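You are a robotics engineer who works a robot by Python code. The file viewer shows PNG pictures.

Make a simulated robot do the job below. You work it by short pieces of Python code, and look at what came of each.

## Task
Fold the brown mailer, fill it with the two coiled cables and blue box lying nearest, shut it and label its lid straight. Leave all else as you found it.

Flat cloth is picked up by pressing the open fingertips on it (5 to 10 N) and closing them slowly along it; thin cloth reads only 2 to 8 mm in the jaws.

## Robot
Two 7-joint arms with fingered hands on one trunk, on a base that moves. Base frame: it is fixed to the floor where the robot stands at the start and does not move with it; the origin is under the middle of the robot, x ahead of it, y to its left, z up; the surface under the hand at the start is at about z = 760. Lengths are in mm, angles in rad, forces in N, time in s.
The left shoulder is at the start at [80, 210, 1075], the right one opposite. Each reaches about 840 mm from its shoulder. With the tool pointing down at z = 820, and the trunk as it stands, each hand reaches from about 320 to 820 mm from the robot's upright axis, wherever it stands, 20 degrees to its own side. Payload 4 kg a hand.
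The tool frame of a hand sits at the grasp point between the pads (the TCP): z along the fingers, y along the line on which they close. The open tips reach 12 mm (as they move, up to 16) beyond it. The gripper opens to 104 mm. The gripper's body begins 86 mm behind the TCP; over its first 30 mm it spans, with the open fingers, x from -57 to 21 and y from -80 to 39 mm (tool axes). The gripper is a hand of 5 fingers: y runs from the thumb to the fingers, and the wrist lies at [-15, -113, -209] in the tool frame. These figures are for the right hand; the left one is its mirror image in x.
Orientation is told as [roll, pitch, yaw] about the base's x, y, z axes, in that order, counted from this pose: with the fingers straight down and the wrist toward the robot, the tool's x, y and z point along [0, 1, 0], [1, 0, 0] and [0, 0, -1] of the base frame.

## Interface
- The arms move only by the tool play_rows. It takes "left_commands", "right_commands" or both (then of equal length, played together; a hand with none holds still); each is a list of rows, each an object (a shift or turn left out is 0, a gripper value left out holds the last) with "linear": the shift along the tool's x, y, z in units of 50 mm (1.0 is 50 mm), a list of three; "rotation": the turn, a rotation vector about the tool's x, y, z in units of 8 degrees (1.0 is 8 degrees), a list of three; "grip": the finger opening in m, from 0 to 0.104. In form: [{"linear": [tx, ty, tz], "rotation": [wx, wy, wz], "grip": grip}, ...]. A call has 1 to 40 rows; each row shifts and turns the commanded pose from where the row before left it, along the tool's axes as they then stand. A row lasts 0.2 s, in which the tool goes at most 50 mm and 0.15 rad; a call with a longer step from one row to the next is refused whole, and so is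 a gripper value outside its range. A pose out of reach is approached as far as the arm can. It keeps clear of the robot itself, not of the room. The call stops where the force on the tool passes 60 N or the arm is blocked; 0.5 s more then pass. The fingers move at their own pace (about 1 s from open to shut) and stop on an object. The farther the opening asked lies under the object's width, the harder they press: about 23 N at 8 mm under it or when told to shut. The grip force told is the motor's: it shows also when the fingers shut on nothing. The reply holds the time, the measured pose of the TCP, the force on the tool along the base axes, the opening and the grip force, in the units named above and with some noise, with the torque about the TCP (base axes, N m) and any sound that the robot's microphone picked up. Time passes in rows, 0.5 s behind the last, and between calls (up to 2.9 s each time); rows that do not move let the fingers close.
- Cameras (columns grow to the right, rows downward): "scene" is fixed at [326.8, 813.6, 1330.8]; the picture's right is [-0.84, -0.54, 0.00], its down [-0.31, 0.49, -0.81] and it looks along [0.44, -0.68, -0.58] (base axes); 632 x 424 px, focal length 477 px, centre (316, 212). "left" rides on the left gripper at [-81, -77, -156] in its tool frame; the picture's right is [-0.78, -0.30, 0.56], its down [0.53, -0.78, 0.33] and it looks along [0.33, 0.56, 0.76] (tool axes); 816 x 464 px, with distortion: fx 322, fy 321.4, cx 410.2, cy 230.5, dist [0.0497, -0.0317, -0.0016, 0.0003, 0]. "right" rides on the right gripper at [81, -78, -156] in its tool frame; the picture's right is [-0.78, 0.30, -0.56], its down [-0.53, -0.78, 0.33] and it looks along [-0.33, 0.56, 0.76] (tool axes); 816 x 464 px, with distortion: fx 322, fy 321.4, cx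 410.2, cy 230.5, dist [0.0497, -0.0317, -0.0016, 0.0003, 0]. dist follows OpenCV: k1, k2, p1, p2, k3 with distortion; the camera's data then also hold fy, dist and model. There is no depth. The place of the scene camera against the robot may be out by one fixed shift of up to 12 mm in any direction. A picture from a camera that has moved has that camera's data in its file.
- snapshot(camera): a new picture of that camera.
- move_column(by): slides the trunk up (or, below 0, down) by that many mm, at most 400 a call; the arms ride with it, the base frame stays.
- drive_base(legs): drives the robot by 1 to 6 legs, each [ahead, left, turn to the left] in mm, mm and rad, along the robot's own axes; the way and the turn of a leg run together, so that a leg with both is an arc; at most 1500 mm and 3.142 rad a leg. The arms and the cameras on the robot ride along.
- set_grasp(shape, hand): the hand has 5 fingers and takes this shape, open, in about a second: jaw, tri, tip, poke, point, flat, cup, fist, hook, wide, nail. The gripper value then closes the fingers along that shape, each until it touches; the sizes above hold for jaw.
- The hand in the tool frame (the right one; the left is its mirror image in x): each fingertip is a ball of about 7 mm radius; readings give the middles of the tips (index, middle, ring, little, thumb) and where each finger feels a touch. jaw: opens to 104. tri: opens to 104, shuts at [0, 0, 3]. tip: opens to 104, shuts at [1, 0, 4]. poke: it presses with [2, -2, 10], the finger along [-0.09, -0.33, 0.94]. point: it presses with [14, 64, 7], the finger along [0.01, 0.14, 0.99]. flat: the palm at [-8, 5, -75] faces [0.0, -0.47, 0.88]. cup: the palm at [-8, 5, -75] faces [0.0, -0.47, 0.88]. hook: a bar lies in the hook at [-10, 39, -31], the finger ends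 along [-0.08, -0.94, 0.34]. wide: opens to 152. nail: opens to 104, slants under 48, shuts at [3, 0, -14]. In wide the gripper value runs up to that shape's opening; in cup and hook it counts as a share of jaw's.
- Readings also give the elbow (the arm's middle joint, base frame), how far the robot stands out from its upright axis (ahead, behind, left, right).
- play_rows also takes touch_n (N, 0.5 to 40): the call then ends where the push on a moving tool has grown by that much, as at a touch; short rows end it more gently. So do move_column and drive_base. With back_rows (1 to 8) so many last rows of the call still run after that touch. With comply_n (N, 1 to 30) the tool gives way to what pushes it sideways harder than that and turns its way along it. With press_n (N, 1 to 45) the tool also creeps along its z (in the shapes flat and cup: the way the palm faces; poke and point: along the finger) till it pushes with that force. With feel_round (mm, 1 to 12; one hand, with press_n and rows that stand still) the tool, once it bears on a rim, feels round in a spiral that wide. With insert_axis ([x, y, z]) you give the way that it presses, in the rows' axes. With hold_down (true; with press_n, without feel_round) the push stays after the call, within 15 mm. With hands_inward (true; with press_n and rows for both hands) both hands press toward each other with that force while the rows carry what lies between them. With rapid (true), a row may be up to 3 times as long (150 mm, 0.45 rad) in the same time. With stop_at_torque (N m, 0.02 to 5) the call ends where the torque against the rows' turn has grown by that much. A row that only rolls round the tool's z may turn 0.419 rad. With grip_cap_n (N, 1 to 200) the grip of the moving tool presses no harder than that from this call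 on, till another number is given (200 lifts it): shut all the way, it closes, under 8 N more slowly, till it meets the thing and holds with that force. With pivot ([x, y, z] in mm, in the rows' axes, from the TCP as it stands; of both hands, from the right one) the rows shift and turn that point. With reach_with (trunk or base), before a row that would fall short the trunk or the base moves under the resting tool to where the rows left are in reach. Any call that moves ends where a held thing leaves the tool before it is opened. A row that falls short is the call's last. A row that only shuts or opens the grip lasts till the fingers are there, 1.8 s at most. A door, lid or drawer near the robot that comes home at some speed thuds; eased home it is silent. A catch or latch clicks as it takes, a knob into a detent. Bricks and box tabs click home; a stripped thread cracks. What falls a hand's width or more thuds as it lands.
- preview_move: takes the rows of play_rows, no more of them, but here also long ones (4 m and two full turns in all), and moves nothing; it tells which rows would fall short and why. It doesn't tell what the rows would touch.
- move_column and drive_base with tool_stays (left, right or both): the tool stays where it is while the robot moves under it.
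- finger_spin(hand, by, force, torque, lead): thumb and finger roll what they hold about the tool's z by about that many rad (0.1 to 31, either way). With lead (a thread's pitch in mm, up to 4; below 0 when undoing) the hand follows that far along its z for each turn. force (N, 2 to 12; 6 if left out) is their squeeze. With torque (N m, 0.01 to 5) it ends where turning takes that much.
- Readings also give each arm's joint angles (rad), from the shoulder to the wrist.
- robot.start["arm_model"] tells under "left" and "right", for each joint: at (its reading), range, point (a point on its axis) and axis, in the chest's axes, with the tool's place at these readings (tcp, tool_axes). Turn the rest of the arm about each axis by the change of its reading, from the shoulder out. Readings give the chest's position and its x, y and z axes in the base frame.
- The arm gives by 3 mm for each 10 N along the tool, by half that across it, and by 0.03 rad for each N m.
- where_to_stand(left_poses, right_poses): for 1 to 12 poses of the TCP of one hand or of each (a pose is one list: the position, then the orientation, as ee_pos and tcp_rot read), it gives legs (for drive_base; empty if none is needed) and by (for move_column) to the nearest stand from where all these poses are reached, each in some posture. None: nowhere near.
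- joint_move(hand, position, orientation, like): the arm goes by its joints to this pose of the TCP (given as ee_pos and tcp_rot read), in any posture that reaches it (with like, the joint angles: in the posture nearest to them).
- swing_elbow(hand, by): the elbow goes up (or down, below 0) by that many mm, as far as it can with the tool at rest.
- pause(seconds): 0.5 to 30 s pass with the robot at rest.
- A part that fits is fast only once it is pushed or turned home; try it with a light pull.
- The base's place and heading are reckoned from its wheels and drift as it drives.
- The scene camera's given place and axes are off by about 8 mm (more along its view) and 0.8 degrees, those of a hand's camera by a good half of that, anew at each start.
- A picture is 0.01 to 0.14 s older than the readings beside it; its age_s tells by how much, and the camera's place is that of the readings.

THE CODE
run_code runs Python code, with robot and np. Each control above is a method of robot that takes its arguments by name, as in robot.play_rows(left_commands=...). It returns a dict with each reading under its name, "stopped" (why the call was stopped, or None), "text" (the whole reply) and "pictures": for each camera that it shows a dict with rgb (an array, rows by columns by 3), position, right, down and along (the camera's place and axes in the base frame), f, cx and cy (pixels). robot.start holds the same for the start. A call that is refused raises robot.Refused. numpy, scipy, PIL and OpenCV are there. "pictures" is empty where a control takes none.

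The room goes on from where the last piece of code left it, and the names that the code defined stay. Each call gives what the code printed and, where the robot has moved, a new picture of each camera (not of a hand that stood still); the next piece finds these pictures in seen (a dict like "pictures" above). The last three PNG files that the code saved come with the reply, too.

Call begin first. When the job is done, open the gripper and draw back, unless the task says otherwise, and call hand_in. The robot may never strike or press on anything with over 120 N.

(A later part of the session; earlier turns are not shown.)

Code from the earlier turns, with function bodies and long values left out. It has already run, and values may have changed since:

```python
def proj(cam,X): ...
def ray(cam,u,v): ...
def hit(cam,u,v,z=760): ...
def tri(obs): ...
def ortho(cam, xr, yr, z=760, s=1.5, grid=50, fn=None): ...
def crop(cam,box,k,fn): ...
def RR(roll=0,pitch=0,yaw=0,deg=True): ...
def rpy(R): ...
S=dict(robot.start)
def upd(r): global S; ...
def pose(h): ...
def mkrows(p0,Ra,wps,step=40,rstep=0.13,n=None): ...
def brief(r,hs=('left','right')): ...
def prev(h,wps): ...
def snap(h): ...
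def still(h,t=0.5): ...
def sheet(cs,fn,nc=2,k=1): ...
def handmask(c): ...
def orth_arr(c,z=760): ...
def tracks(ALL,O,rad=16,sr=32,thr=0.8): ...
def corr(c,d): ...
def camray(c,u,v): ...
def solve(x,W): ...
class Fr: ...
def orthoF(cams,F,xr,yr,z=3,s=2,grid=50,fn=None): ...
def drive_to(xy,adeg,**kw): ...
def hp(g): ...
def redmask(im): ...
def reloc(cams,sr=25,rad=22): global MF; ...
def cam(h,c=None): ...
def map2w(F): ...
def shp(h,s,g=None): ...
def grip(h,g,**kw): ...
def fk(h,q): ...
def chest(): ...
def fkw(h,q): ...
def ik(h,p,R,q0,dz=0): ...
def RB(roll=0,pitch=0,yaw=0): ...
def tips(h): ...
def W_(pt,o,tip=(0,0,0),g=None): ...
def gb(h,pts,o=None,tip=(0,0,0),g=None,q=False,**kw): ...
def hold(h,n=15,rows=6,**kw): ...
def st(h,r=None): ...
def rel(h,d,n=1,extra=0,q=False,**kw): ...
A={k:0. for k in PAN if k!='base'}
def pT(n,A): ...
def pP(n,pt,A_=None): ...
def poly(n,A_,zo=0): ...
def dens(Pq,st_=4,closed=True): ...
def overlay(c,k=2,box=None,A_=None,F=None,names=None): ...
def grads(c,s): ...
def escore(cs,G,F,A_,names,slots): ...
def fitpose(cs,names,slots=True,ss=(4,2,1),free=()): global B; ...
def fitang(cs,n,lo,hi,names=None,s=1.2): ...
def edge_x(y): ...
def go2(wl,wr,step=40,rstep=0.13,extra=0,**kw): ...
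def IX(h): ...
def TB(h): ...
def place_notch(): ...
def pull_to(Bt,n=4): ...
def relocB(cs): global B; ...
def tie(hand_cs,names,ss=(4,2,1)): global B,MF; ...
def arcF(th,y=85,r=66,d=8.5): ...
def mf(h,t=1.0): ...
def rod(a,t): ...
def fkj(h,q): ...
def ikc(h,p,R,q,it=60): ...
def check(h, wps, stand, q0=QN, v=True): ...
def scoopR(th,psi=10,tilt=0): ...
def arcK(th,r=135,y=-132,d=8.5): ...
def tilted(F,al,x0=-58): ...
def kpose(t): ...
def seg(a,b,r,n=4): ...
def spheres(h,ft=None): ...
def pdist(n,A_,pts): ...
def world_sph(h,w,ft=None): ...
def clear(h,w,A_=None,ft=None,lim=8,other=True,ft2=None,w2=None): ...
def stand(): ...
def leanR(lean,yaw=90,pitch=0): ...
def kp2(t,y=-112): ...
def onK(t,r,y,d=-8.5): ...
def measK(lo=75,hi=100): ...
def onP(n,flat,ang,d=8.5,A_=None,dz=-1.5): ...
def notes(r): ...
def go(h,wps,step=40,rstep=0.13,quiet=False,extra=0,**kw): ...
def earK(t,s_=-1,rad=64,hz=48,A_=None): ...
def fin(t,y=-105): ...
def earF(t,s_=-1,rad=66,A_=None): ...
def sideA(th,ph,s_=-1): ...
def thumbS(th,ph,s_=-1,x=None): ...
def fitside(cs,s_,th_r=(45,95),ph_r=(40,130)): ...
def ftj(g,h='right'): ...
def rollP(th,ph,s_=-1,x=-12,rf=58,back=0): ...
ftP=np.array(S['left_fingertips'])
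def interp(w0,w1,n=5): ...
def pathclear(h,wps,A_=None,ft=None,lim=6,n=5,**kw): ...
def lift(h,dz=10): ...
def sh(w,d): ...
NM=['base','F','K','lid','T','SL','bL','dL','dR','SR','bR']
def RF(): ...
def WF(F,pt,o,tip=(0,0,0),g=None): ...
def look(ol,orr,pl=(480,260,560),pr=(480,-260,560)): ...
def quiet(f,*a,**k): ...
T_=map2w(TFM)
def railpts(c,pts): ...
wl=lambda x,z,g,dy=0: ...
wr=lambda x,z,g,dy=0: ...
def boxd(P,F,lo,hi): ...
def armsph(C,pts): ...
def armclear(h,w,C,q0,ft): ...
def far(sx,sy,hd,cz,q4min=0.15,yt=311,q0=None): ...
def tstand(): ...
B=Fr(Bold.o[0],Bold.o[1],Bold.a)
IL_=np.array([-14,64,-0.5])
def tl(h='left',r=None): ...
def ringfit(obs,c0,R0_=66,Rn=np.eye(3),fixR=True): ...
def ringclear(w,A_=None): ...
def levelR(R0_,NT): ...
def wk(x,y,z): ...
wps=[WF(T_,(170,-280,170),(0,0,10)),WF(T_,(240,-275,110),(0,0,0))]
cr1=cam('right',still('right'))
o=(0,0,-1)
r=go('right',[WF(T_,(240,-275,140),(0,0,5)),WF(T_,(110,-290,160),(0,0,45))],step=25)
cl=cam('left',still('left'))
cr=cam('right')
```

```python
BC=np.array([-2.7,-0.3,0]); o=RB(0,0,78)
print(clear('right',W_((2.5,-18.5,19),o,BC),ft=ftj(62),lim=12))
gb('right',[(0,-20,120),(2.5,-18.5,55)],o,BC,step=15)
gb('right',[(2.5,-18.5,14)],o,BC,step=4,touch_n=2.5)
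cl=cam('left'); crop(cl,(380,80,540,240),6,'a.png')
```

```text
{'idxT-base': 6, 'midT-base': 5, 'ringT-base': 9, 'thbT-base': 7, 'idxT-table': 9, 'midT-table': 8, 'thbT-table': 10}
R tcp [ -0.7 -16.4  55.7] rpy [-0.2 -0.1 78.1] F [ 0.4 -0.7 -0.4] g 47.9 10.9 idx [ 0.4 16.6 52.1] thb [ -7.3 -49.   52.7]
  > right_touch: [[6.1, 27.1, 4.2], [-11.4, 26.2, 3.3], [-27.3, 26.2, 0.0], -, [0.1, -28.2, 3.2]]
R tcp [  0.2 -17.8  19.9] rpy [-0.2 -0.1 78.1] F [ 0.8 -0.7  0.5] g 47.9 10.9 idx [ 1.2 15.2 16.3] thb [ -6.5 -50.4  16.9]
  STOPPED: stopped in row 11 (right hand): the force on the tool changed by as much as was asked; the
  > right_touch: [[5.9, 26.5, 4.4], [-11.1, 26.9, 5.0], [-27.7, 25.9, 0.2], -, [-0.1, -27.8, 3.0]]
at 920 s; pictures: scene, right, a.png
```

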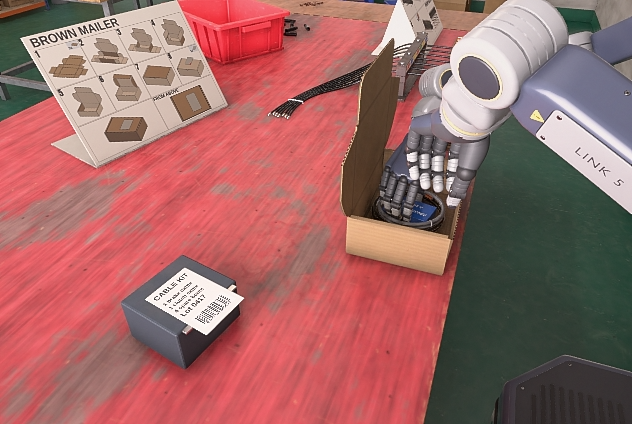

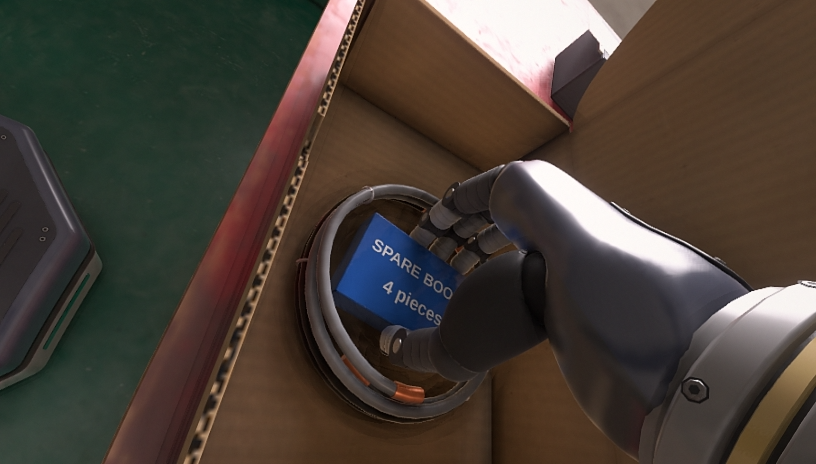

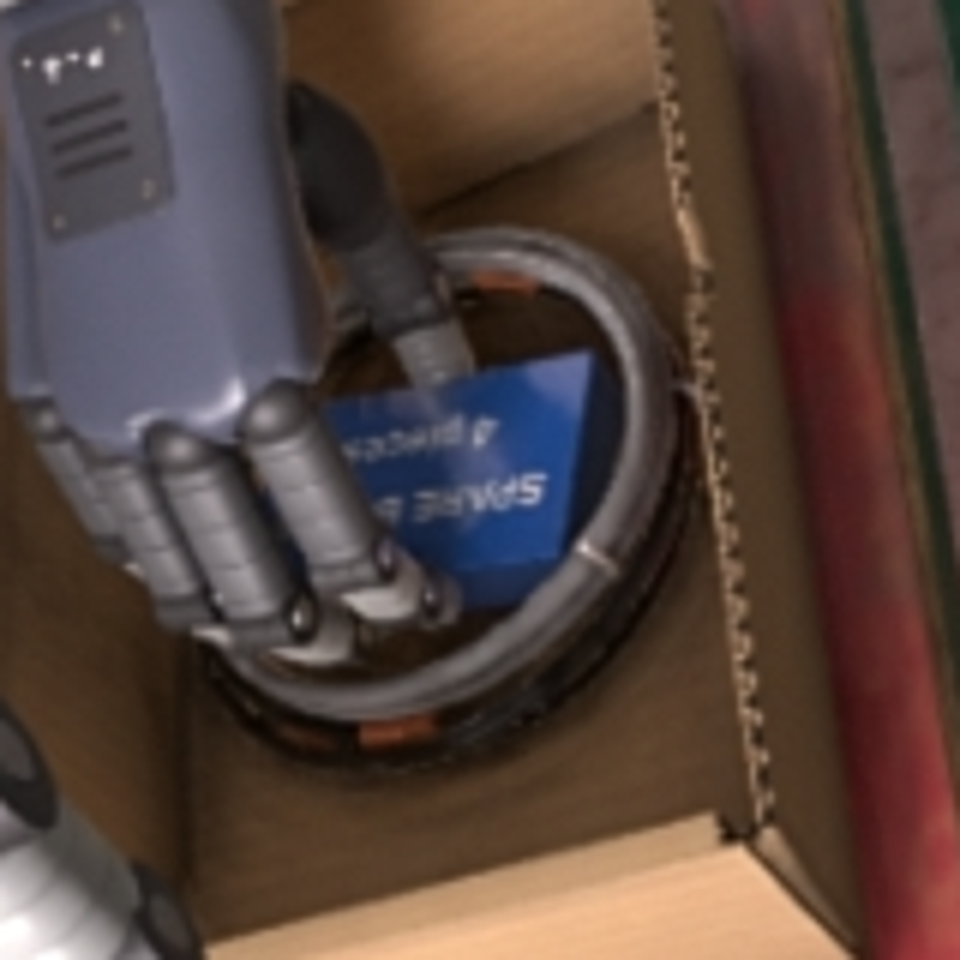

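```python
gb('right',[(3,-18.5,21),(14,-17,21)],o,BC,step=3,touch_n=2.5)
r=grip('right',60); st('right',r)
r=rel('right',[0,0,35],4,q=True)
gb('right',[(-25,-75,150)],RB(0,0,78),step=25)
cl=cam('left',still('left')); cr=cam('right')
fitpose([cl,cr],NM,slots=False,ss=(2,1))
sheet([orthoF(c,B,(-100,100),(-130,130),z=15,s=3.2,grid=25) for c in (cl,cr)],'a.png')
```

```text
R tcp [ 11.1 -16.1  20.4] rpy [ 0.5 -0.1 77.9] F [0.1 0.8 0.4] g 47.8 11.0 idx [12.3 16.9 16.9] thb [  4.4 -48.6  17.4]
  > right_touch: [[6.6, 26.5, 3.9], [-10.5, 26.4, 3.6], [-28.2, 25.6, 0.0], [-45.2, 30.6, -5.8], [-0.6, -27.6, 3.1]]
R tcp [ 11.2 -16.   20.4] rpy [ 0.3 -0.1 77.9] F [1.3 0.5 0.2] g 60.4 0.0 idx [13.  21.2 16.7] thb [  4.  -52.5  17.4]
  > right_mean force: [0.16, -0.05, 0.0]
R tcp [-27.4 -76.3 150.6] rpy [-0.2 -0.2 77.9] F [ 0.3 -0.1  0.2] g 60.5 0.1 idx [-25.6 -39.  146.9] thb [ -34.6 -112.8  147.6]
shift [1.5 1. ] turn 0.07 Fr(565.3,96.9,11.74,763.0) {}
at 926 s; pictures: scene, right, a.png
```

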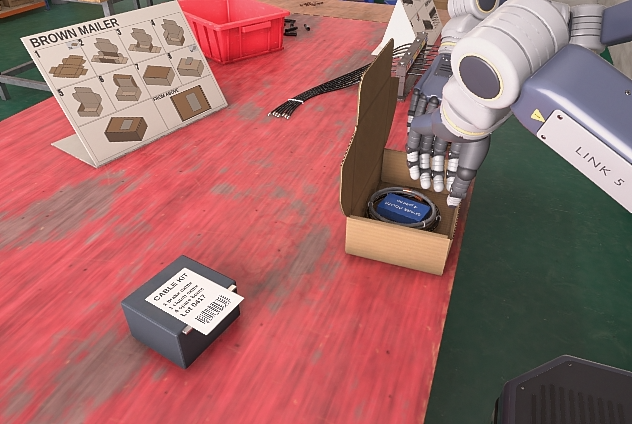

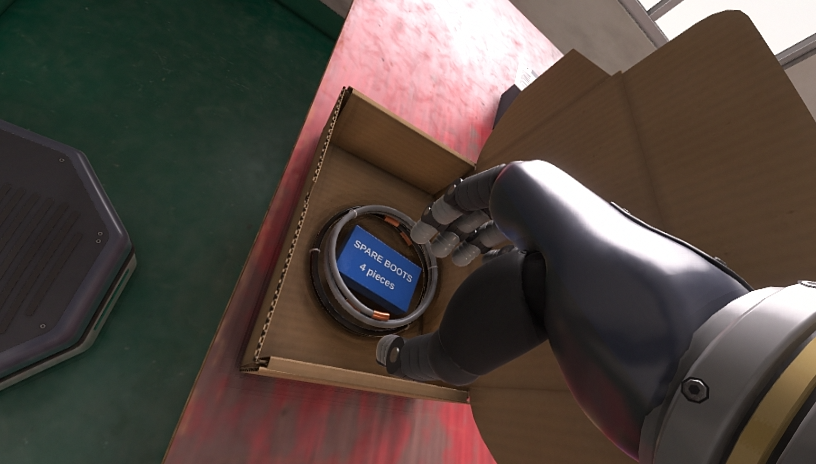

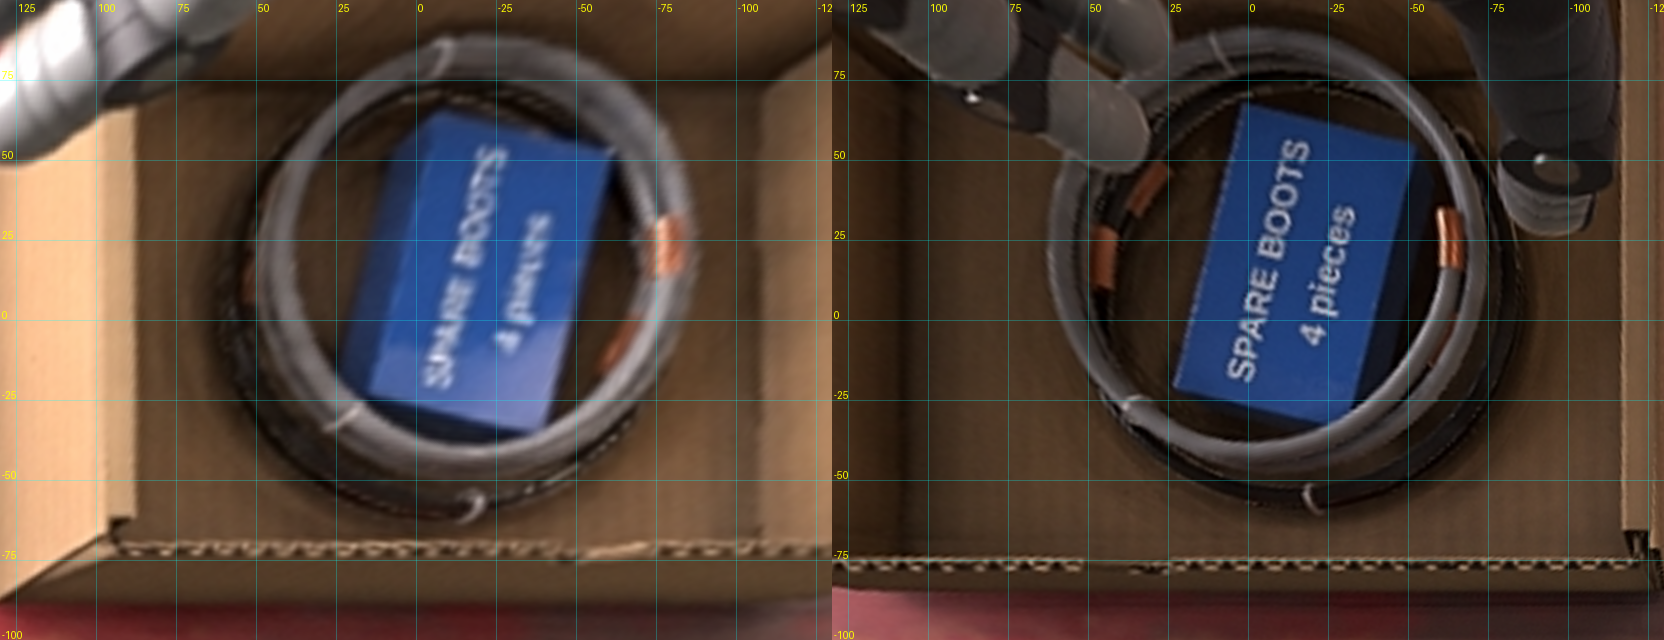

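```python
def cupR(psi,e=0,s_=1,roll=0):
    ps,e=np.radians(psi),np.radians(e)
    z=np.array([np.cos(ps)*np.cos(e),-s_*np.sin(ps)*np.cos(e),np.sin(e)]); y=np.array([np.sin(ps),s_*np.cos(ps),0]); 
    return B.R@np.array([np.cross(y,z),y,z]).T@rod([0,0,1],np.radians(s_*roll))
IRp=np.array([14,64,-0.5]); ftPR=ftP*[-1,1,1]
def tuckP(t,y=-10,r=55,yaw=55,pit=-8):
    p=pP('T',[327+r,y,-8.5],{**A,'T':t})+[0,0,-1.5]
    return W_(p,RB(0,pit,yaw),IRp)
print(pP('T',[327,0,0]),pP('T',[398,0,0]),A)
for sx in (-560,-600):
  for psi,roll in ((60,0),(70,0),(60,25),(60,-25)):
    wp=W_(pP('lid',[327-20,15,8.5])+[0,0,-1.5],cupR(psi,8,1,roll),IL_)
    print(sx,psi,roll,clear('left',wp,{'T':100},ft=ftP,other=False,lim=10)); check('left',[wp],(sx,0,0,1130),q0=np.array(S['left_joint angles']))
  check('right',[tuckP(t) for t in (0,50,100)],(sx,0,0,1130),q0=np.array(S['right_joint angles']))
wp=W_(pP('lid',[327-20,15,8.5])+[0,0,-1.5],cupR(60,8),IL_)
for t in (-8,0,25,50,75,100): print(t,clear('right',tuckP(t),{'T':max(t,0)},ft=ftPR,w2=wp,ft2=ftP))
```

```text
[ 85.1893963    0.         243.99699192] [ 85.1893963    0.         314.99699192] {'F': 88, 'K': 89.5, 'lid': 0.5, 'T': 0.0, 'eFL': 90, 'eKL': 90, 'SL': 90, 'bL': 90.0, 'IL': 90.0, 'dL': 0.0, 'eFR': 90, 'eKR': 90, 'SR': 90, 'bR': 90.0, 'IR': 90.0, 'dR': 4.0}
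-560 60 0 {'idx-lid': 4, 'idxT-lid': 1, 'thb-T': 3, 'thbT-T': 5}
  err 0 margin 0.93 [-0.28  0.19 -0.07  1.64  0.33 -0.15  1.35] elbow [-446.  200.   69.]
-560 70 0 {'idx-lid': 2, 'idxT-lid': 1, 'thb-T': 3, 'thbT-T': 6}
  err 0 margin 0.95 [ 0.59  0.33 -0.99  1.61  1.19 -0.17  0.78] elbow [-419.  272.   81.]
-560 60 25 {'wrist-F': -4, 'idx-lid': 4, 'idxT-lid': 1, 'wrist-eFL': 9, 'wrist-bL': 10, 'wrist-IL': 10}
  err 0 margin 0.70 [-1.01  0.34  0.98  1.35  2.17 -0.52 -1.09] elbow [-448.  123.   81.]
-560 60 -25 {'idx-lid': 4, 'idxT-lid': 0, 'idx-T': 2, 'mid-T': 7, 'thb-T': -2, 'thbT-T': -7, 'palm-T': 1}
  err 0 margin 0.76 [ 0.12  0.33 -0.52  1.8   0.19 -0.65  2.  ] elbow [-404.  229.   78.]
  err 0 margin 0.67 [ 0.41  1.5  -0.96  1.07  1.48 -1.32 -0.38] elbow [-215. -345.  333.]
  err 0 margin 0.71 [ 0.53  1.45 -1.03  1.32  1.49 -1.3  -0.25] elbow [-235. -376.  321.]
  err 0 margin 0.78 [ 0.6   1.36 -1.11  1.45  1.45 -1.22 -0.22] elbow [-252. -391.  296.]
-600 60 0 {'idx-lid': 4, 'idxT-lid': 1, 'thb-T': 3, 'thbT-T': 5}
  err 0 margin 0.75 [ 0.52  0.57 -1.23  1.49  2.12  0.32  0.05] elbow [-395.  304.  113.]
-600 70 0 {'idx-lid': 2, 'idxT-lid': 1, 'thb-T': 3, 'thbT-T': 6}
  err 0 margin 1.11 [ 0.64  0.64 -1.27  1.46  1.69  0.06  0.56] elbow [-394.  328.  123.]
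-600 60 25 {'wrist-F': -4, 'idx-lid': 4, 'idxT-lid': 1, 'wrist-eFL': 9, 'wrist-bL': 10, 'wrist-IL': 10}
  err 0 margin 0.84 [-0.86  0.49  0.95  1.19  2.02 -0.61 -1.05] elbow [-449.  100.   97.]
-600 60 -25 {'idx-lid': 4, 'idxT-lid': 0, 'idx-T': 2, 'mid-T': 7, 'thb-T': -2, 'thbT-T': -7, 'palm-T': 1}
  err 0 margin 0.91 [ 0.05  0.43 -0.41  1.65  0.27 -0.62  1.94] elbow [-414.  222.   87.]
  err 0 margin 0.64 [ 0.29  1.53 -0.9   0.82  1.44 -1.33 -0.53] elbow [-240. -312.  342.]
  err 0 margin 0.70 [ 0.43  1.46 -0.97  1.12  1.46 -1.31 -0.37] elbow [-259. -349.  323.]
  err 0 margin 0.77 [ 0.5   1.37 -1.05  1.26  1.44 -1.24 -0.33] elbow [-275. -367.  297.]
-8 {'idx-T': 7, 'idxT-T': 7, 'mid-T': 2, 'ring-T': 5, 'thb-T': 7, 'thbT-T': -2}
0 {'idx-T': 0, 'idxT-T': -1, 'mid-T': 6, 'ring-T': 5, 'thbT-T': 6}
25 {'idx-T': 4, 'idxT-T': -1, 'thbT-T': 4}
50 {'idx-T': 7, 'idxT-T': -2}
75 {'idxT-T': -2}
100 {'idxT-T': -2, 'OTHER idxT-thb': 20}
at 926 s; pictures: none, as the robot has not moved
```

```python
go2([W_((-80,230,240),(0,0,-70))],[W_((-60,-150,260),(0,0,70))])
drive_to(B.w([-590,0,0])[:2],B.a); r=upd(robot.move_column(by=-35))
shp('left','point'); shp('right','point')
IL_=IX('left'); IRp=IX('right'); ftP=np.array(S['left_fingertips']); ftPR=np.array(S['right_fingertips'])
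cl=cam('left',still('left')); cr=cam('right'); fitpose([cl,cr],NM,slots=False,ss=(4,2,1),free=('lid',))
Rc=cupR(65,8,1,8)
def propP(gap): return W_(pP('lid',[327-20,15,8.5+gap])+[0,0,-1.5],Rc,IL_)
apl=[W_((-60,150,240),Rc,IL_),propP(25)]
pathclear('left',apl+[propP(0)],ft=ftP,lim=10); r=prev('left',apl+[propP(0)])
def tuckP(t,y=-10,r=58,yaw=55,pit=-1):
    p=pP('T',[327+r,y,-8.5],{**A,'T':t})+[0,0,-1.5]
    return W_(p,RB(0,pit,yaw),IRp)
apr=[W_((0,-80,360),RB(0,-1,55),IRp),sh(tuckP(-6),(0,0,45)),tuckP(-6)]
pathclear('right',apr,ft=ftPR,lim=10); r=prev('right',apr+[tuckP(t) for t in (25,50,75,100)]); print(stand())
```

```text
L tcp [-80.8 230.3 239.2] rpy [ -0.2   0.1 -69.7] F [0.3 0.  0.2] g 17.4 0.1 idx [-80.2 212.9 235.2] thb [-86.6 246.1 235.9]
R tcp [ -60.2 -150.1  260.1] rpy [ 0.1  0.  70. ] F [ 0.   0.2 -0.2] g 60.5 0.0 idx [ -53.3 -113.5  256.3] thb [ -72.4 -185.3  257.2]
[-9.7, -21.8, 0.205] None
left point None [[-15.1, 65.7, -1.1], [10.9, -7.0, -55.7], [25.0, -11.4, -57.8], [36.7, -10.0, -62.9], [-15.4, 37.8, -24.9]] 0.0
right point None [[13.8, 65.0, -0.5], [-9.1, -8.4, -52.1], [-23.6, -10.5, -57.2], [-38.2, -10.2, -60.9], [16.9, 39.3, -24.7]] 0.0
shift [ 0.2 -1.9] turn 0.17 Fr(565.9,95.1,11.90,763.0) {'lid': np.float64(0.8)}
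0 {}
1 {}
2 {'idx-lid': 2, 'idxT-lid': 0}
every row is in reach
left fingertips at the last pose, as now bent (base frame): [[638.0, 125.0, 986.0], [554.0, 127.0, 945.0], [551.0, 130.0, 929.0], [552.0, 133.0, 916.0], [596.0, 127.0, 982.0]]
0 {}
1 {}
2 {'idxT-T': 6, 'idx-T': 7, 'thbT-T': 0, 'mid-T': 9, 'thb-T': 7}
every row is in reach
right fingertips at the last pose, as now bent (base frame): [[593.0, 88.0, 1002.0], [586.0, 15.0, 1058.0], [599.0, 6.0, 1063.0], [610.0, 1.0, 1067.0], [577.0, 61.0, 1028.0]]
(np.float64(-586.0599277887264), np.float64(3.9937078404958224), np.float64(-0.15856399213975436), 1141.6)
at 934 s; pictures: scene, right, left
```

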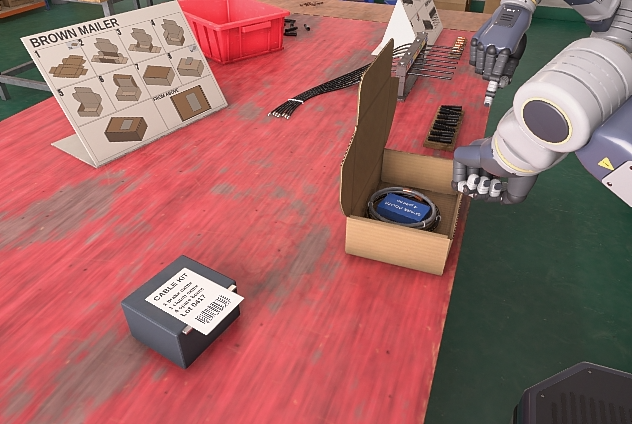

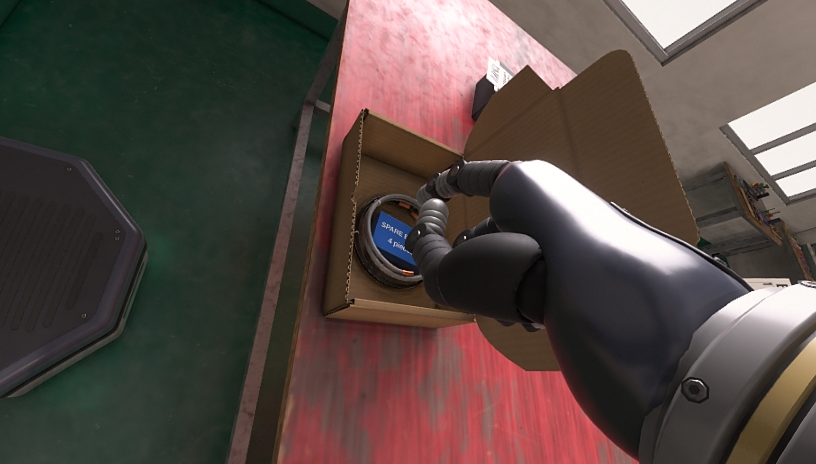

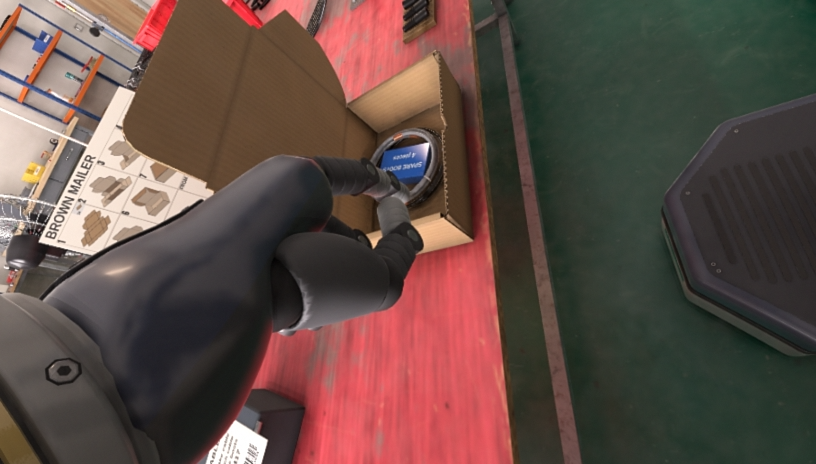

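```python
def tuckP(t,y=0,r=60,yaw=68,pit=0):
    p=pP('T',[327+r,y,-8.5],{**A,'T':t})+[0,0,-1.5]
    return W_(p,RB(0,pit,yaw),IRp)
for t in (-6,0,25,50,75,100): print(t,clear('right',tuckP(t),{'T':max(t,0)},ft=ftPR,w2=propP(0),ft2=ftP))
r=go('left',apl,step=30); st('left',r)
r=go('left',[propP(1)],step=6); st('left',r)
apr=[W_((0,-80,360),RB(0,0,68),IRp),sh(tuckP(-6),(0,0,45)),tuckP(-6)]
r=prev('right',apr+[tuckP(t) for t in (25,50,75,100)])
if 'every row' in r['text']:
    r=go('right',apr,step=25); st('right',r)
    r=go('right',[tuckP(t) for t in (0,10,20,35)],step=6); st('right',r); st('left')
cl=cam('left'); cr=cam('right'); cs=cam('scene')
fitang([cl,cr],'T',5,50)
sheet([overlay(cl,1.2,names=NM),overlay(cr,1.2,names=NM)],'a.png',nc=1)
```

```text
-6 {'idx-T': 7, 'idxT-T': 6, 'thb-T': 5, 'thbT-T': 2}
0 {'idx-T': 1, 'idxT-T': 0, 'thbT-T': 4}
25 {'idx-T': 5, 'idxT-T': -1, 'thbT-T': 8}
50 {'idx-T': 8, 'idxT-T': -1}
75 {'idxT-T': -1}
100 {'idxT-T': -1, 'OTHER idxT-thb': 19}
L tcp [ -3.  -14.5 200.6] rpy [-98.3  -7.7  26.1] F [ 0.2 -0.2  0.2] g 96.2 0.0 idx [ 49.8  14.2 223.4] thb [  9.3  24.6 218.4]
  >> left hand out of reach, approached as far as the arm can: row 1 (row 1: joint 1 at its end (1 is at the shoulder); short by 5.0 mm and 0.0 rad)
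L tcp [ -3.2 -13.7 201.4] rpy [-98.2  -7.8  25.8] F [-0.3 -0.6 -0.6] g 96.2 0.1 idx [ 49.8  14.7 224.4] thb [  9.3  25.2 219.3]
  > left hand out of reach, approached as far as the arm can: row 1 (row 1: joint 1 at its end (1 is at the shoulder); short by 5.0 mm and 0.0 rad)
every row is in reach
right fingertips at the last pose, as now bent (base frame): [[590.0, 97.0, 1002.0], [599.0, 26.0, 1059.0], [614.0, 20.0, 1065.0], [626.0, 18.0, 1069.0], [580.0, 67.0, 1029.0]]
R tcp [ 89.3 -66.  301. ] rpy [-0.1  0.2 67.7] F [ 0.1 -0.1 -0.3] g 96.1 0.0 idx [101.2  -3.4 300.5] thb [ 85.2 -31.9 327.9]
R tcp [ 44.6 -65.4 294.8] rpy [ 0.1 -0.2 68.3] F [ 0.9 -0.1  0.1] g 0.1 0.1 idx [ 54.6  -1.1 295.3] thb [ 40.2 -31.5 322.1]
  > right_touch: [[19.8, 61.2, 1.0], -, -, -, -]
L tcp [ -3.6 -13.3 200.6] rpy [-98.3  -7.8  26. ] F [ 0.   0.1 -0.6] g 96.2 0.1 idx [ 49.6  14.5 222.5] thb [  8.8  25.7 218.5]
T 28.5 score 34.7 med 20.1
at 947 s; pictures: scene, right, left, a.png
```

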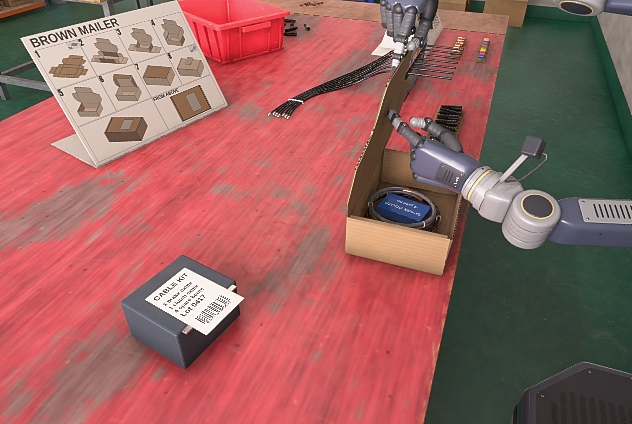

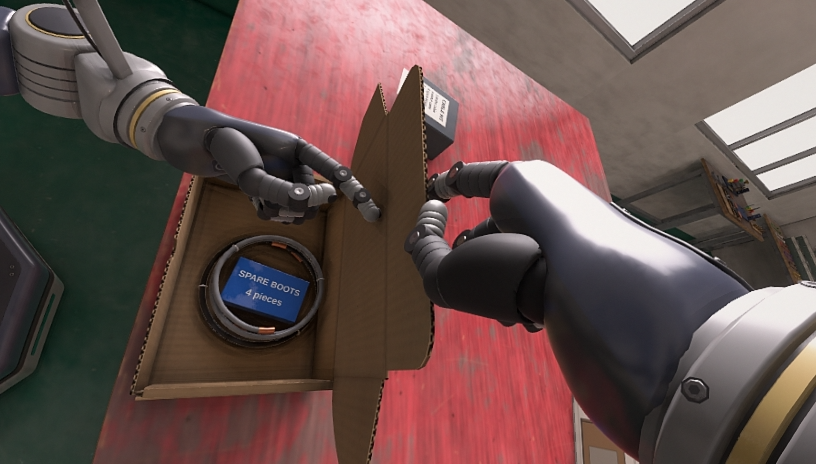

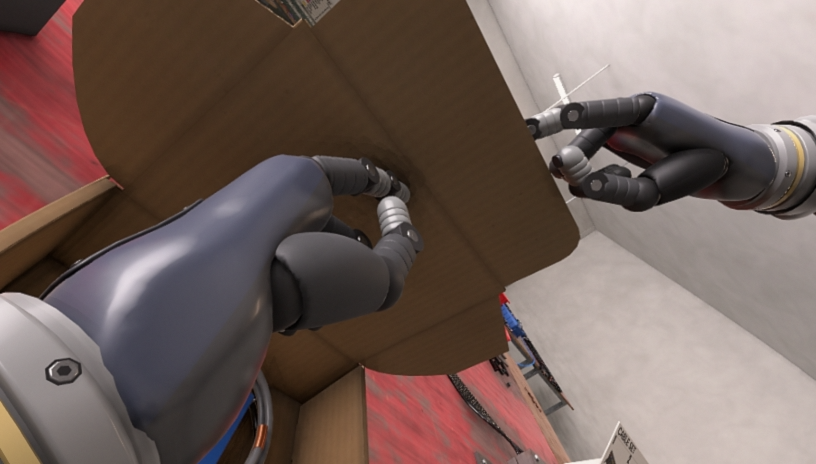

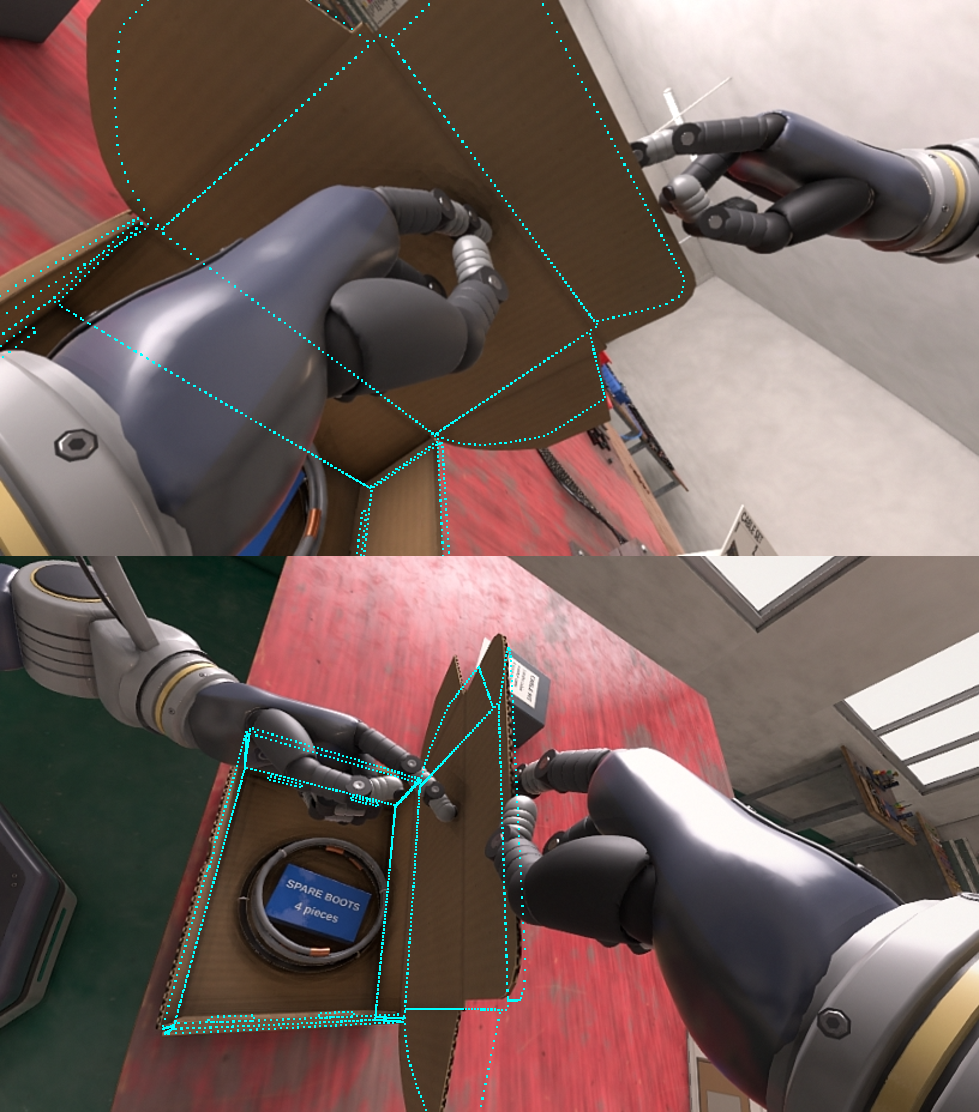

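```python
print(S['left_joint angles'],B.l(S['left_elbow']).round())
A.update(lid=9,T=4)
fitpose([cl,cr],NM,slots=False,ss=(3,2,1),free=('lid','T'))
print(B.l(pose('left')[0]+pose('left')[1]@IX('left')), pP('lid',[327-20,15,8.5]))
sheet([overlay(cl,1.2,names=NM),overlay(cr,1.2,names=NM)],'a.png',nc=1)
A2=dict(A); A['lid']=10.5
for t in (10,25,50,75,100): print(t,B.l(tuckP(t)[0]).round(),clear('right',tuckP(t),{'T':t},ft=ftPR),clear('left',pose('left'),{'T':t},other=False))
```

```text
[1.854, -0.62, -1.587, 1.529, 1.271, -0.756, -0.278] [-479.   43.  133.]
shift [-3.2  3.7] turn 0.19 Fr(562.0,98.1,12.09,763.0) {'lid': np.float64(9.3), 'T': np.float64(-0.0)}
[ 52.79974828  10.59170214 222.49752424] [ 54.77899054  15.         220.99506031]
10 [ 33. -65. 299.] {'idx-T': 4, 'idxT-T': -1, 'thbT-T': 7} {'idx-lid': 1, 'idxT-lid': -1}
25 [ 18. -65. 294.] {'idx-T': 6, 'idxT-T': -1} {'idx-lid': 1, 'idxT-lid': -1}
50 [ -2. -65. 277.] {'idxT-T': -1} {'idx-lid': 1, 'idxT-lid': -1}
75 [-14. -65. 253.] {'idxT-T': -1} {'idx-lid': 1, 'idxT-lid': -1}
100 [-14. -65. 227.] {'idxT-T': -1, 'OTHER idxT-thb': 6} {'idx-lid': 1, 'idxT-lid': -1, 'idx-T': 3, 'thb-T': -5, 'thbT-T': -2, 'palm-T': 1}
at 947 s; pictures: a.png
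```

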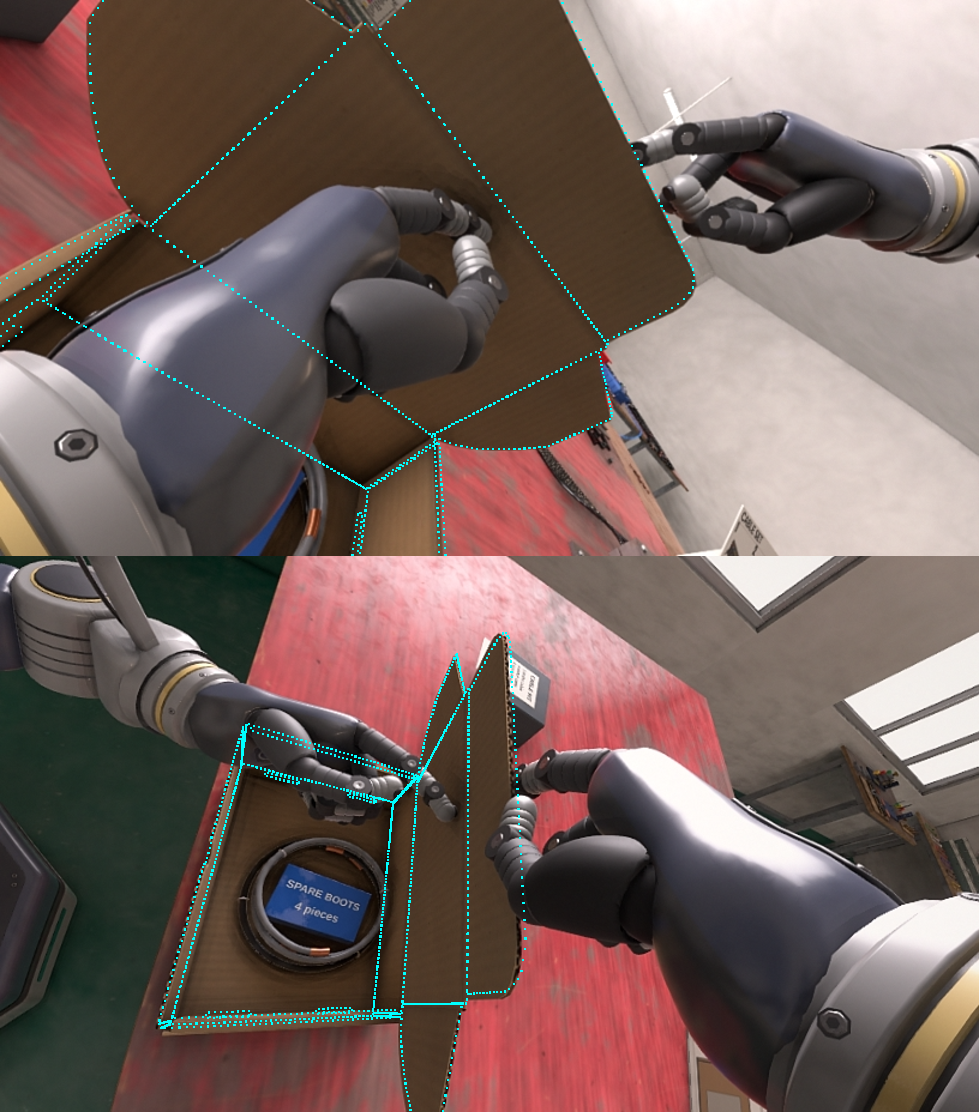

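```python
B=Fr(564.5,96.2,11.95); A['lid']=10.5
r=go('right',[tuckP(t) for t in (5,15,25,40)],step=6); st('right',r); st('left')
r=go('right',[tuckP(t) for t in (50,60,70)],step=6); st('right',r); st('left')
cl=cam('left'); cr=cam('right'); A['T']=65
Bk=B; fitpose([cl,cr],NM,slots=False,ss=(4,3,2,1),free=('lid','T'))
sheet([overlay(cl,1.2,names=NM),overlay(cr,1.2,names=NM)],'a.png',nc=1)
```

```text
R tcp [  5.7 -65.5 285.2] rpy [ 0.  -0.2 67.3] F [ 6.  -0.8  0.6] g 0.1 0.1 idx [ 18.7   1.2 286.7] thb [  1.8 -31.5 312.4]
  > right_touch: [[18.4, 67.3, 3.1], -, -, -, -]
L tcp [ -3.6 -16.6 200.4] rpy [-98.3  -7.9  26.1] F [-5.7 -0.1 -1.6] g 0.0 0.0 idx [ 48.8  11.7 221.8] thb [  8.7  22.4 218.3]
R tcp [-14.2 -65.9 259.4] rpy [-0.1 -0.2 68.4] F [ 1.6 -0.5  3.7] g 96.1 0.0 idx [ -5.5  -4.2 258.1] thb [-18.7 -32.  286.6]
  > right_touch: [[18.8, 65.2, 5.9], -, -, -, -]
L tcp [ -3.2 -16.8 200. ] rpy [-98.2  -7.7  26. ] F [-3.9 -0.6 -1.6] g 0.0 0.1 idx [ 52.8  13.3 224.4] thb [  9.2  22.2 217.9]
shift [24.8  0.8] turn -5.09 Fr(588.6,102.1,6.86,763.0) {'lid': np.float64(19.4), 'T': np.float64(53.1)}
at 951 s; pictures: scene, right, left, a.png
```

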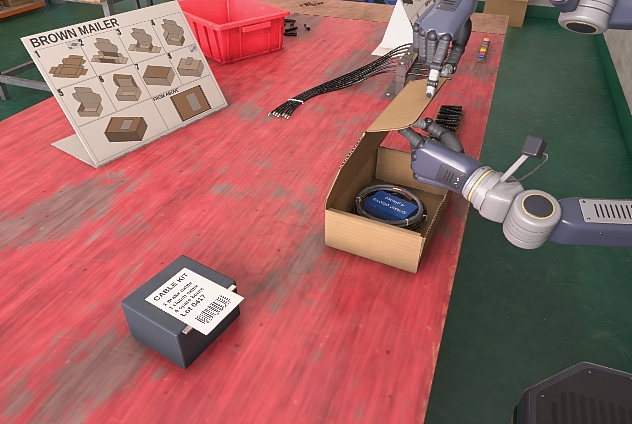

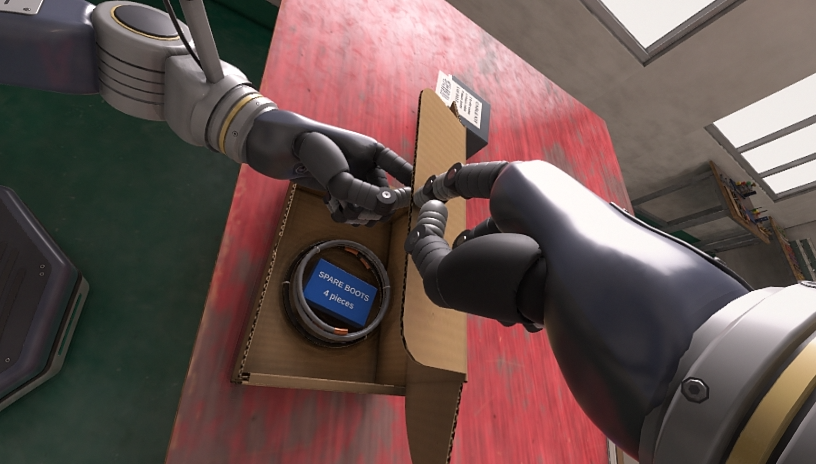

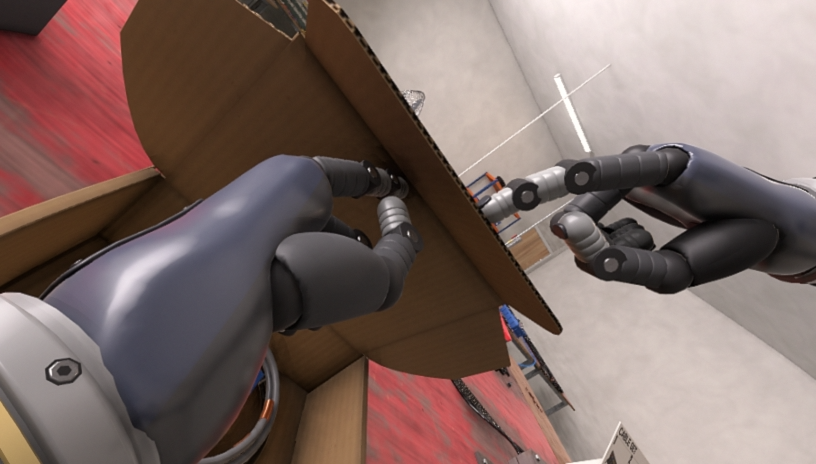

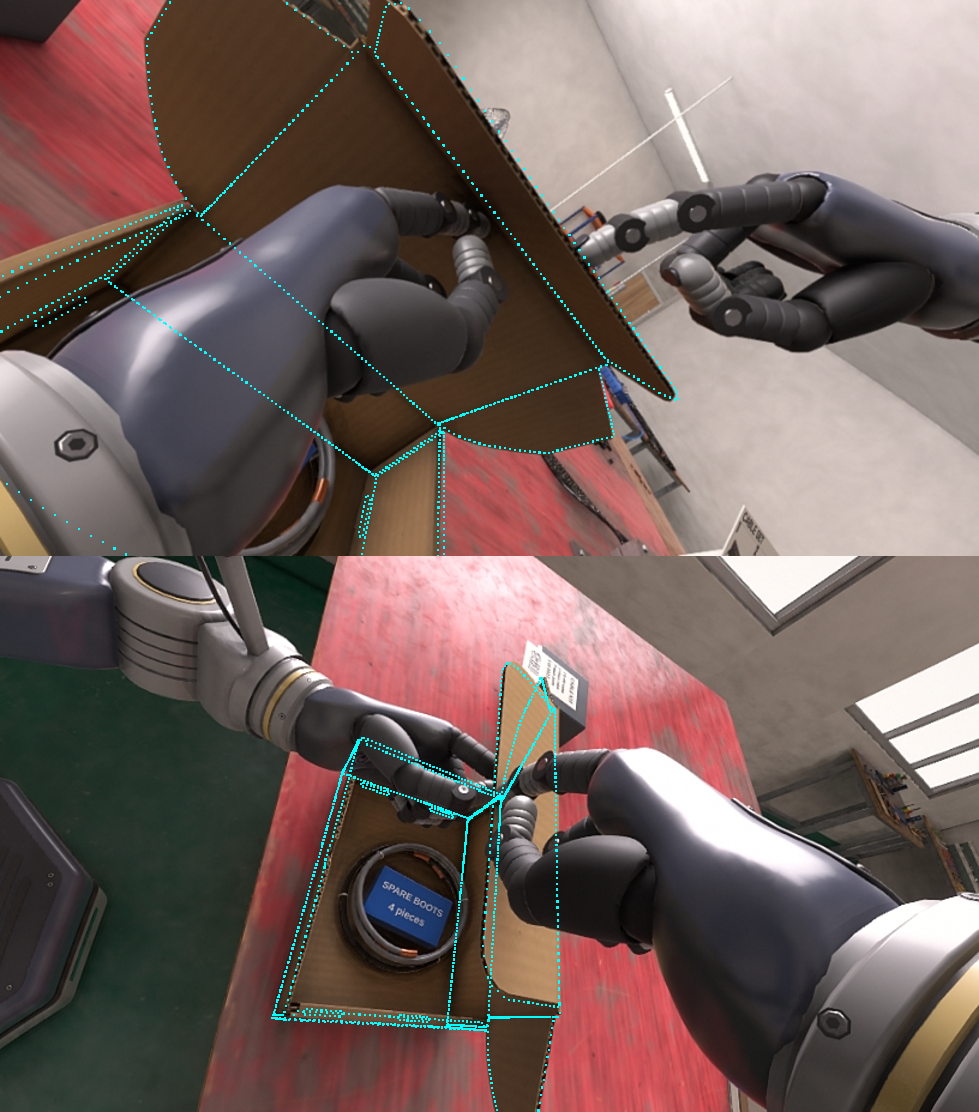

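```python
st('left'); st('right'); print(pP('lid',[327-20,15,8.5]),B.l(tuckP(53)[0]),B.l(pose('right')[0]))
Rr_=pose('right')[1]; yr=tips('right')[0][1]
def tuckQ(t,r=58): return W_(pP('T',[327+r,yr,-8.5],{**A,'T':t})+[0,0,-1.5],Rr_,IRp)
for t in (53,62,72,80): print(t,clear('left',pose('left'),{'T':t},other=False))
r=go('right',[tuckQ(t) for t in (62,73)],step=5); st('right',r); st('left')
cl=cam('left'); cr=cam('right'); A['T']=70
fitpose([cl,cr],NM,slots=False,ss=(3,2,1),free=('lid','T'))
sheet([overlay(cl,1.2,names=NM),overlay(cr,1.2,names=NM)],'a.png',nc=1)
Rl_=pose('left')[1]; yl=tips('left')[0][1]
wdn=[W_(pP('lid',[163.5+u,yl,9.5])+[0,0,-1.5],Rl_,IL_) for u in (130,105)]
r=prev('left',wdn); print(clear('left',wdn[-1],{'T':100},other=False))
```

```text
L tcp [-26.4 -20.  200. ] rpy [-98.2  -7.7  31.1] F [-3.8 -0.9 -1.6] g 0.0 0.1 idx [ 26.8  15.  224.4] thb [-17.5  19.9 217.9]
R tcp [-32.9 -69.9 259.4] rpy [-0.1 -0.2 73.5] F [ 1.7 -0.4  3.7] g 96.1 0.0 idx [-29.7  -7.7 258.1] thb [-40.4 -36.6 286.6]
[ 30.63330972  15.         213.49373405] [-33.75951775 -65.43652154 259.87591345] [-32.86290734 -69.91576146 259.4       ]
53 {'idx-lid': 4, 'idxT-lid': 0, 'idx-T': 6, 'idxT-T': 3}
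62 {'idx-lid': 4, 'idxT-lid': 0, 'idx-T': 5, 'idxT-T': 3}
72 {'idx-lid': 4, 'idxT-lid': 0, 'idx-T': 4, 'idxT-T': 2}
80 {'idx-lid': 4, 'idxT-lid': 0, 'idx-T': 2, 'idxT-T': 1, 'thb-T': 2, 'thbT-T': 1}
R tcp [-32.5 -72.5 241.3] rpy [ 0.2 -0.3 74.2] F [-2.2  0.2  4.8] g 0.2 0.1 idx [-28.2  -8.  242.2] thb [-40.3 -39.3 268.6]
  > right_touch: [[15.8, 64.6, 5.5], -, -, -, -]
L tcp [-26.3 -18.9 201.7] rpy [-98.4  -7.8  31.2] F [-0.3 -0.2  0.2] g 0.0 0.0 idx [ 24.4  14.4 223.4] thb [-17.5  21.  219.6]
shift [-1.7  3.3] turn -0.5 Fr(586.5,105.2,6.36,763.0) {'lid': np.float64(18.1), 'T': np.float64(74.8)}
left hand would fall short: row 1, 2 (row 1: joint 1 at its end (1 is at the shoulder); short by 27.0 mm and 0.0 rad; another posture of the arm reaches the last pose; with reach_with the robot looks for a place from which the rows are in reach)
left fingertips at the last pose, as now bent (base frame): [[632.0, 122.0, 937.0], [548.0, 124.0, 896.0], [545.0, 126.0, 880.0], [546.0, 130.0, 868.0], [590.0, 124.0, 933.0]]
{'palm-F': 2, 'idx-lid': 4, 'idxT-lid': 1}
at 952 s; pictures: scene, right, a.png
```

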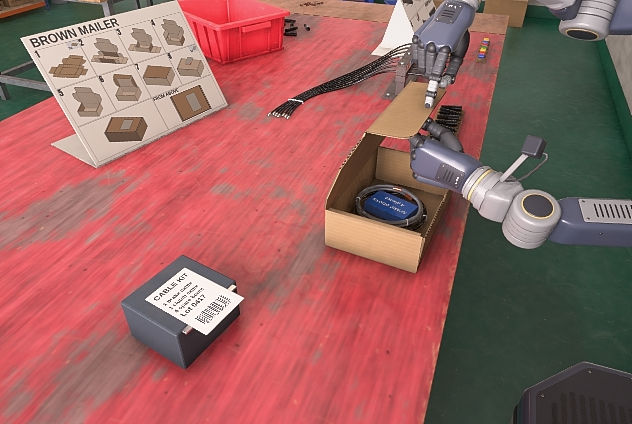

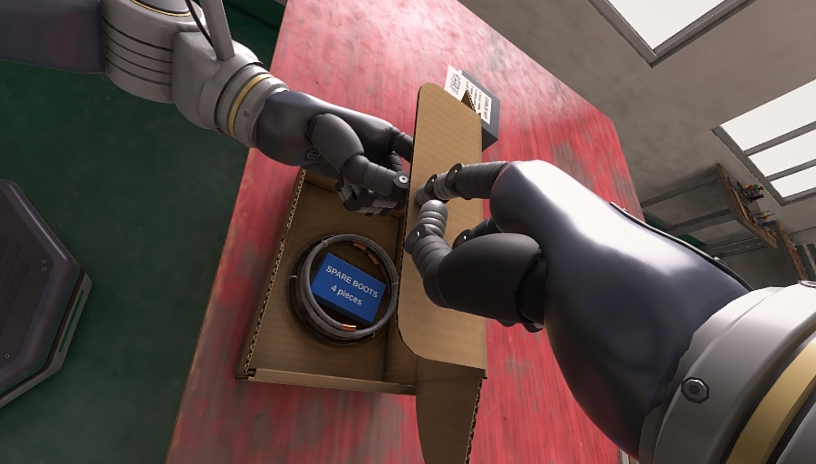

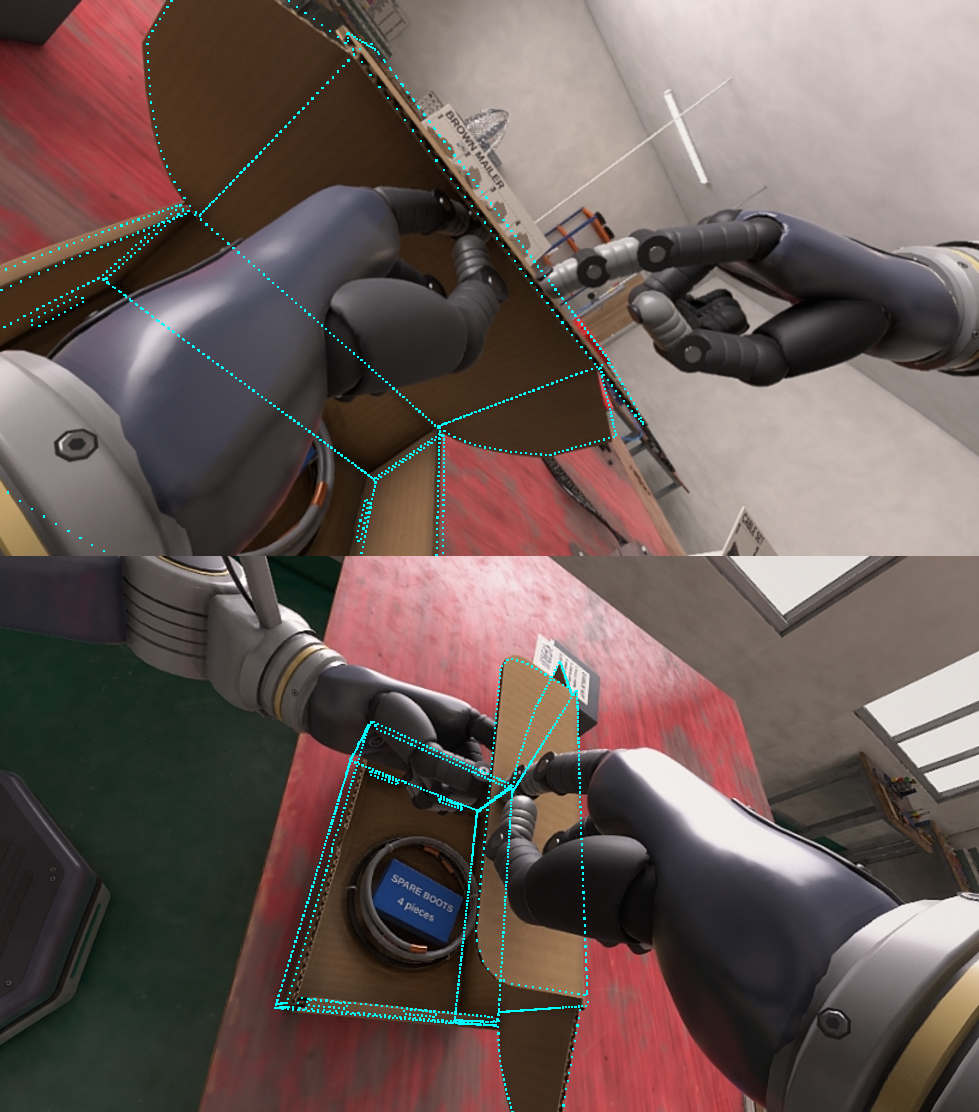

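```python
print(mf('right'))
Bk=B; fitpose([cr],['F','SR','bR','IR','SL','bL'],slots=False,ss=(3,2,1))
im1=overlay(cr,3,(200,130,520,420),names=['base','F','SR','bR','SL','bL','K'])
cs=cam('scene'); im2=overlay(cs,5,(300,120,480,290),names=['base','F','SL','bL','K','lid'])
sheet([im1,im2],'a.png')
wout=[sh((*pose('left'),None),(-30,5,-3)),sh((*pose('left'),None),(-90,40,10))]
r=prev('left',wout)
```

```text
[-1.92  0.24  3.7 ]
shift [ 9.  -6.9] turn -0.01 Fr(596.2,99.3,6.35,763.0) {}
every row is in reach
left fingertips at the last pose, as now bent (base frame): [[519.0, 150.0, 995.0], [435.0, 151.0, 954.0], [432.0, 154.0, 938.0], [433.0, 157.0, 926.0], [477.0, 151.0, 991.0]]
at 953 s; pictures: scene, right, a.png
```

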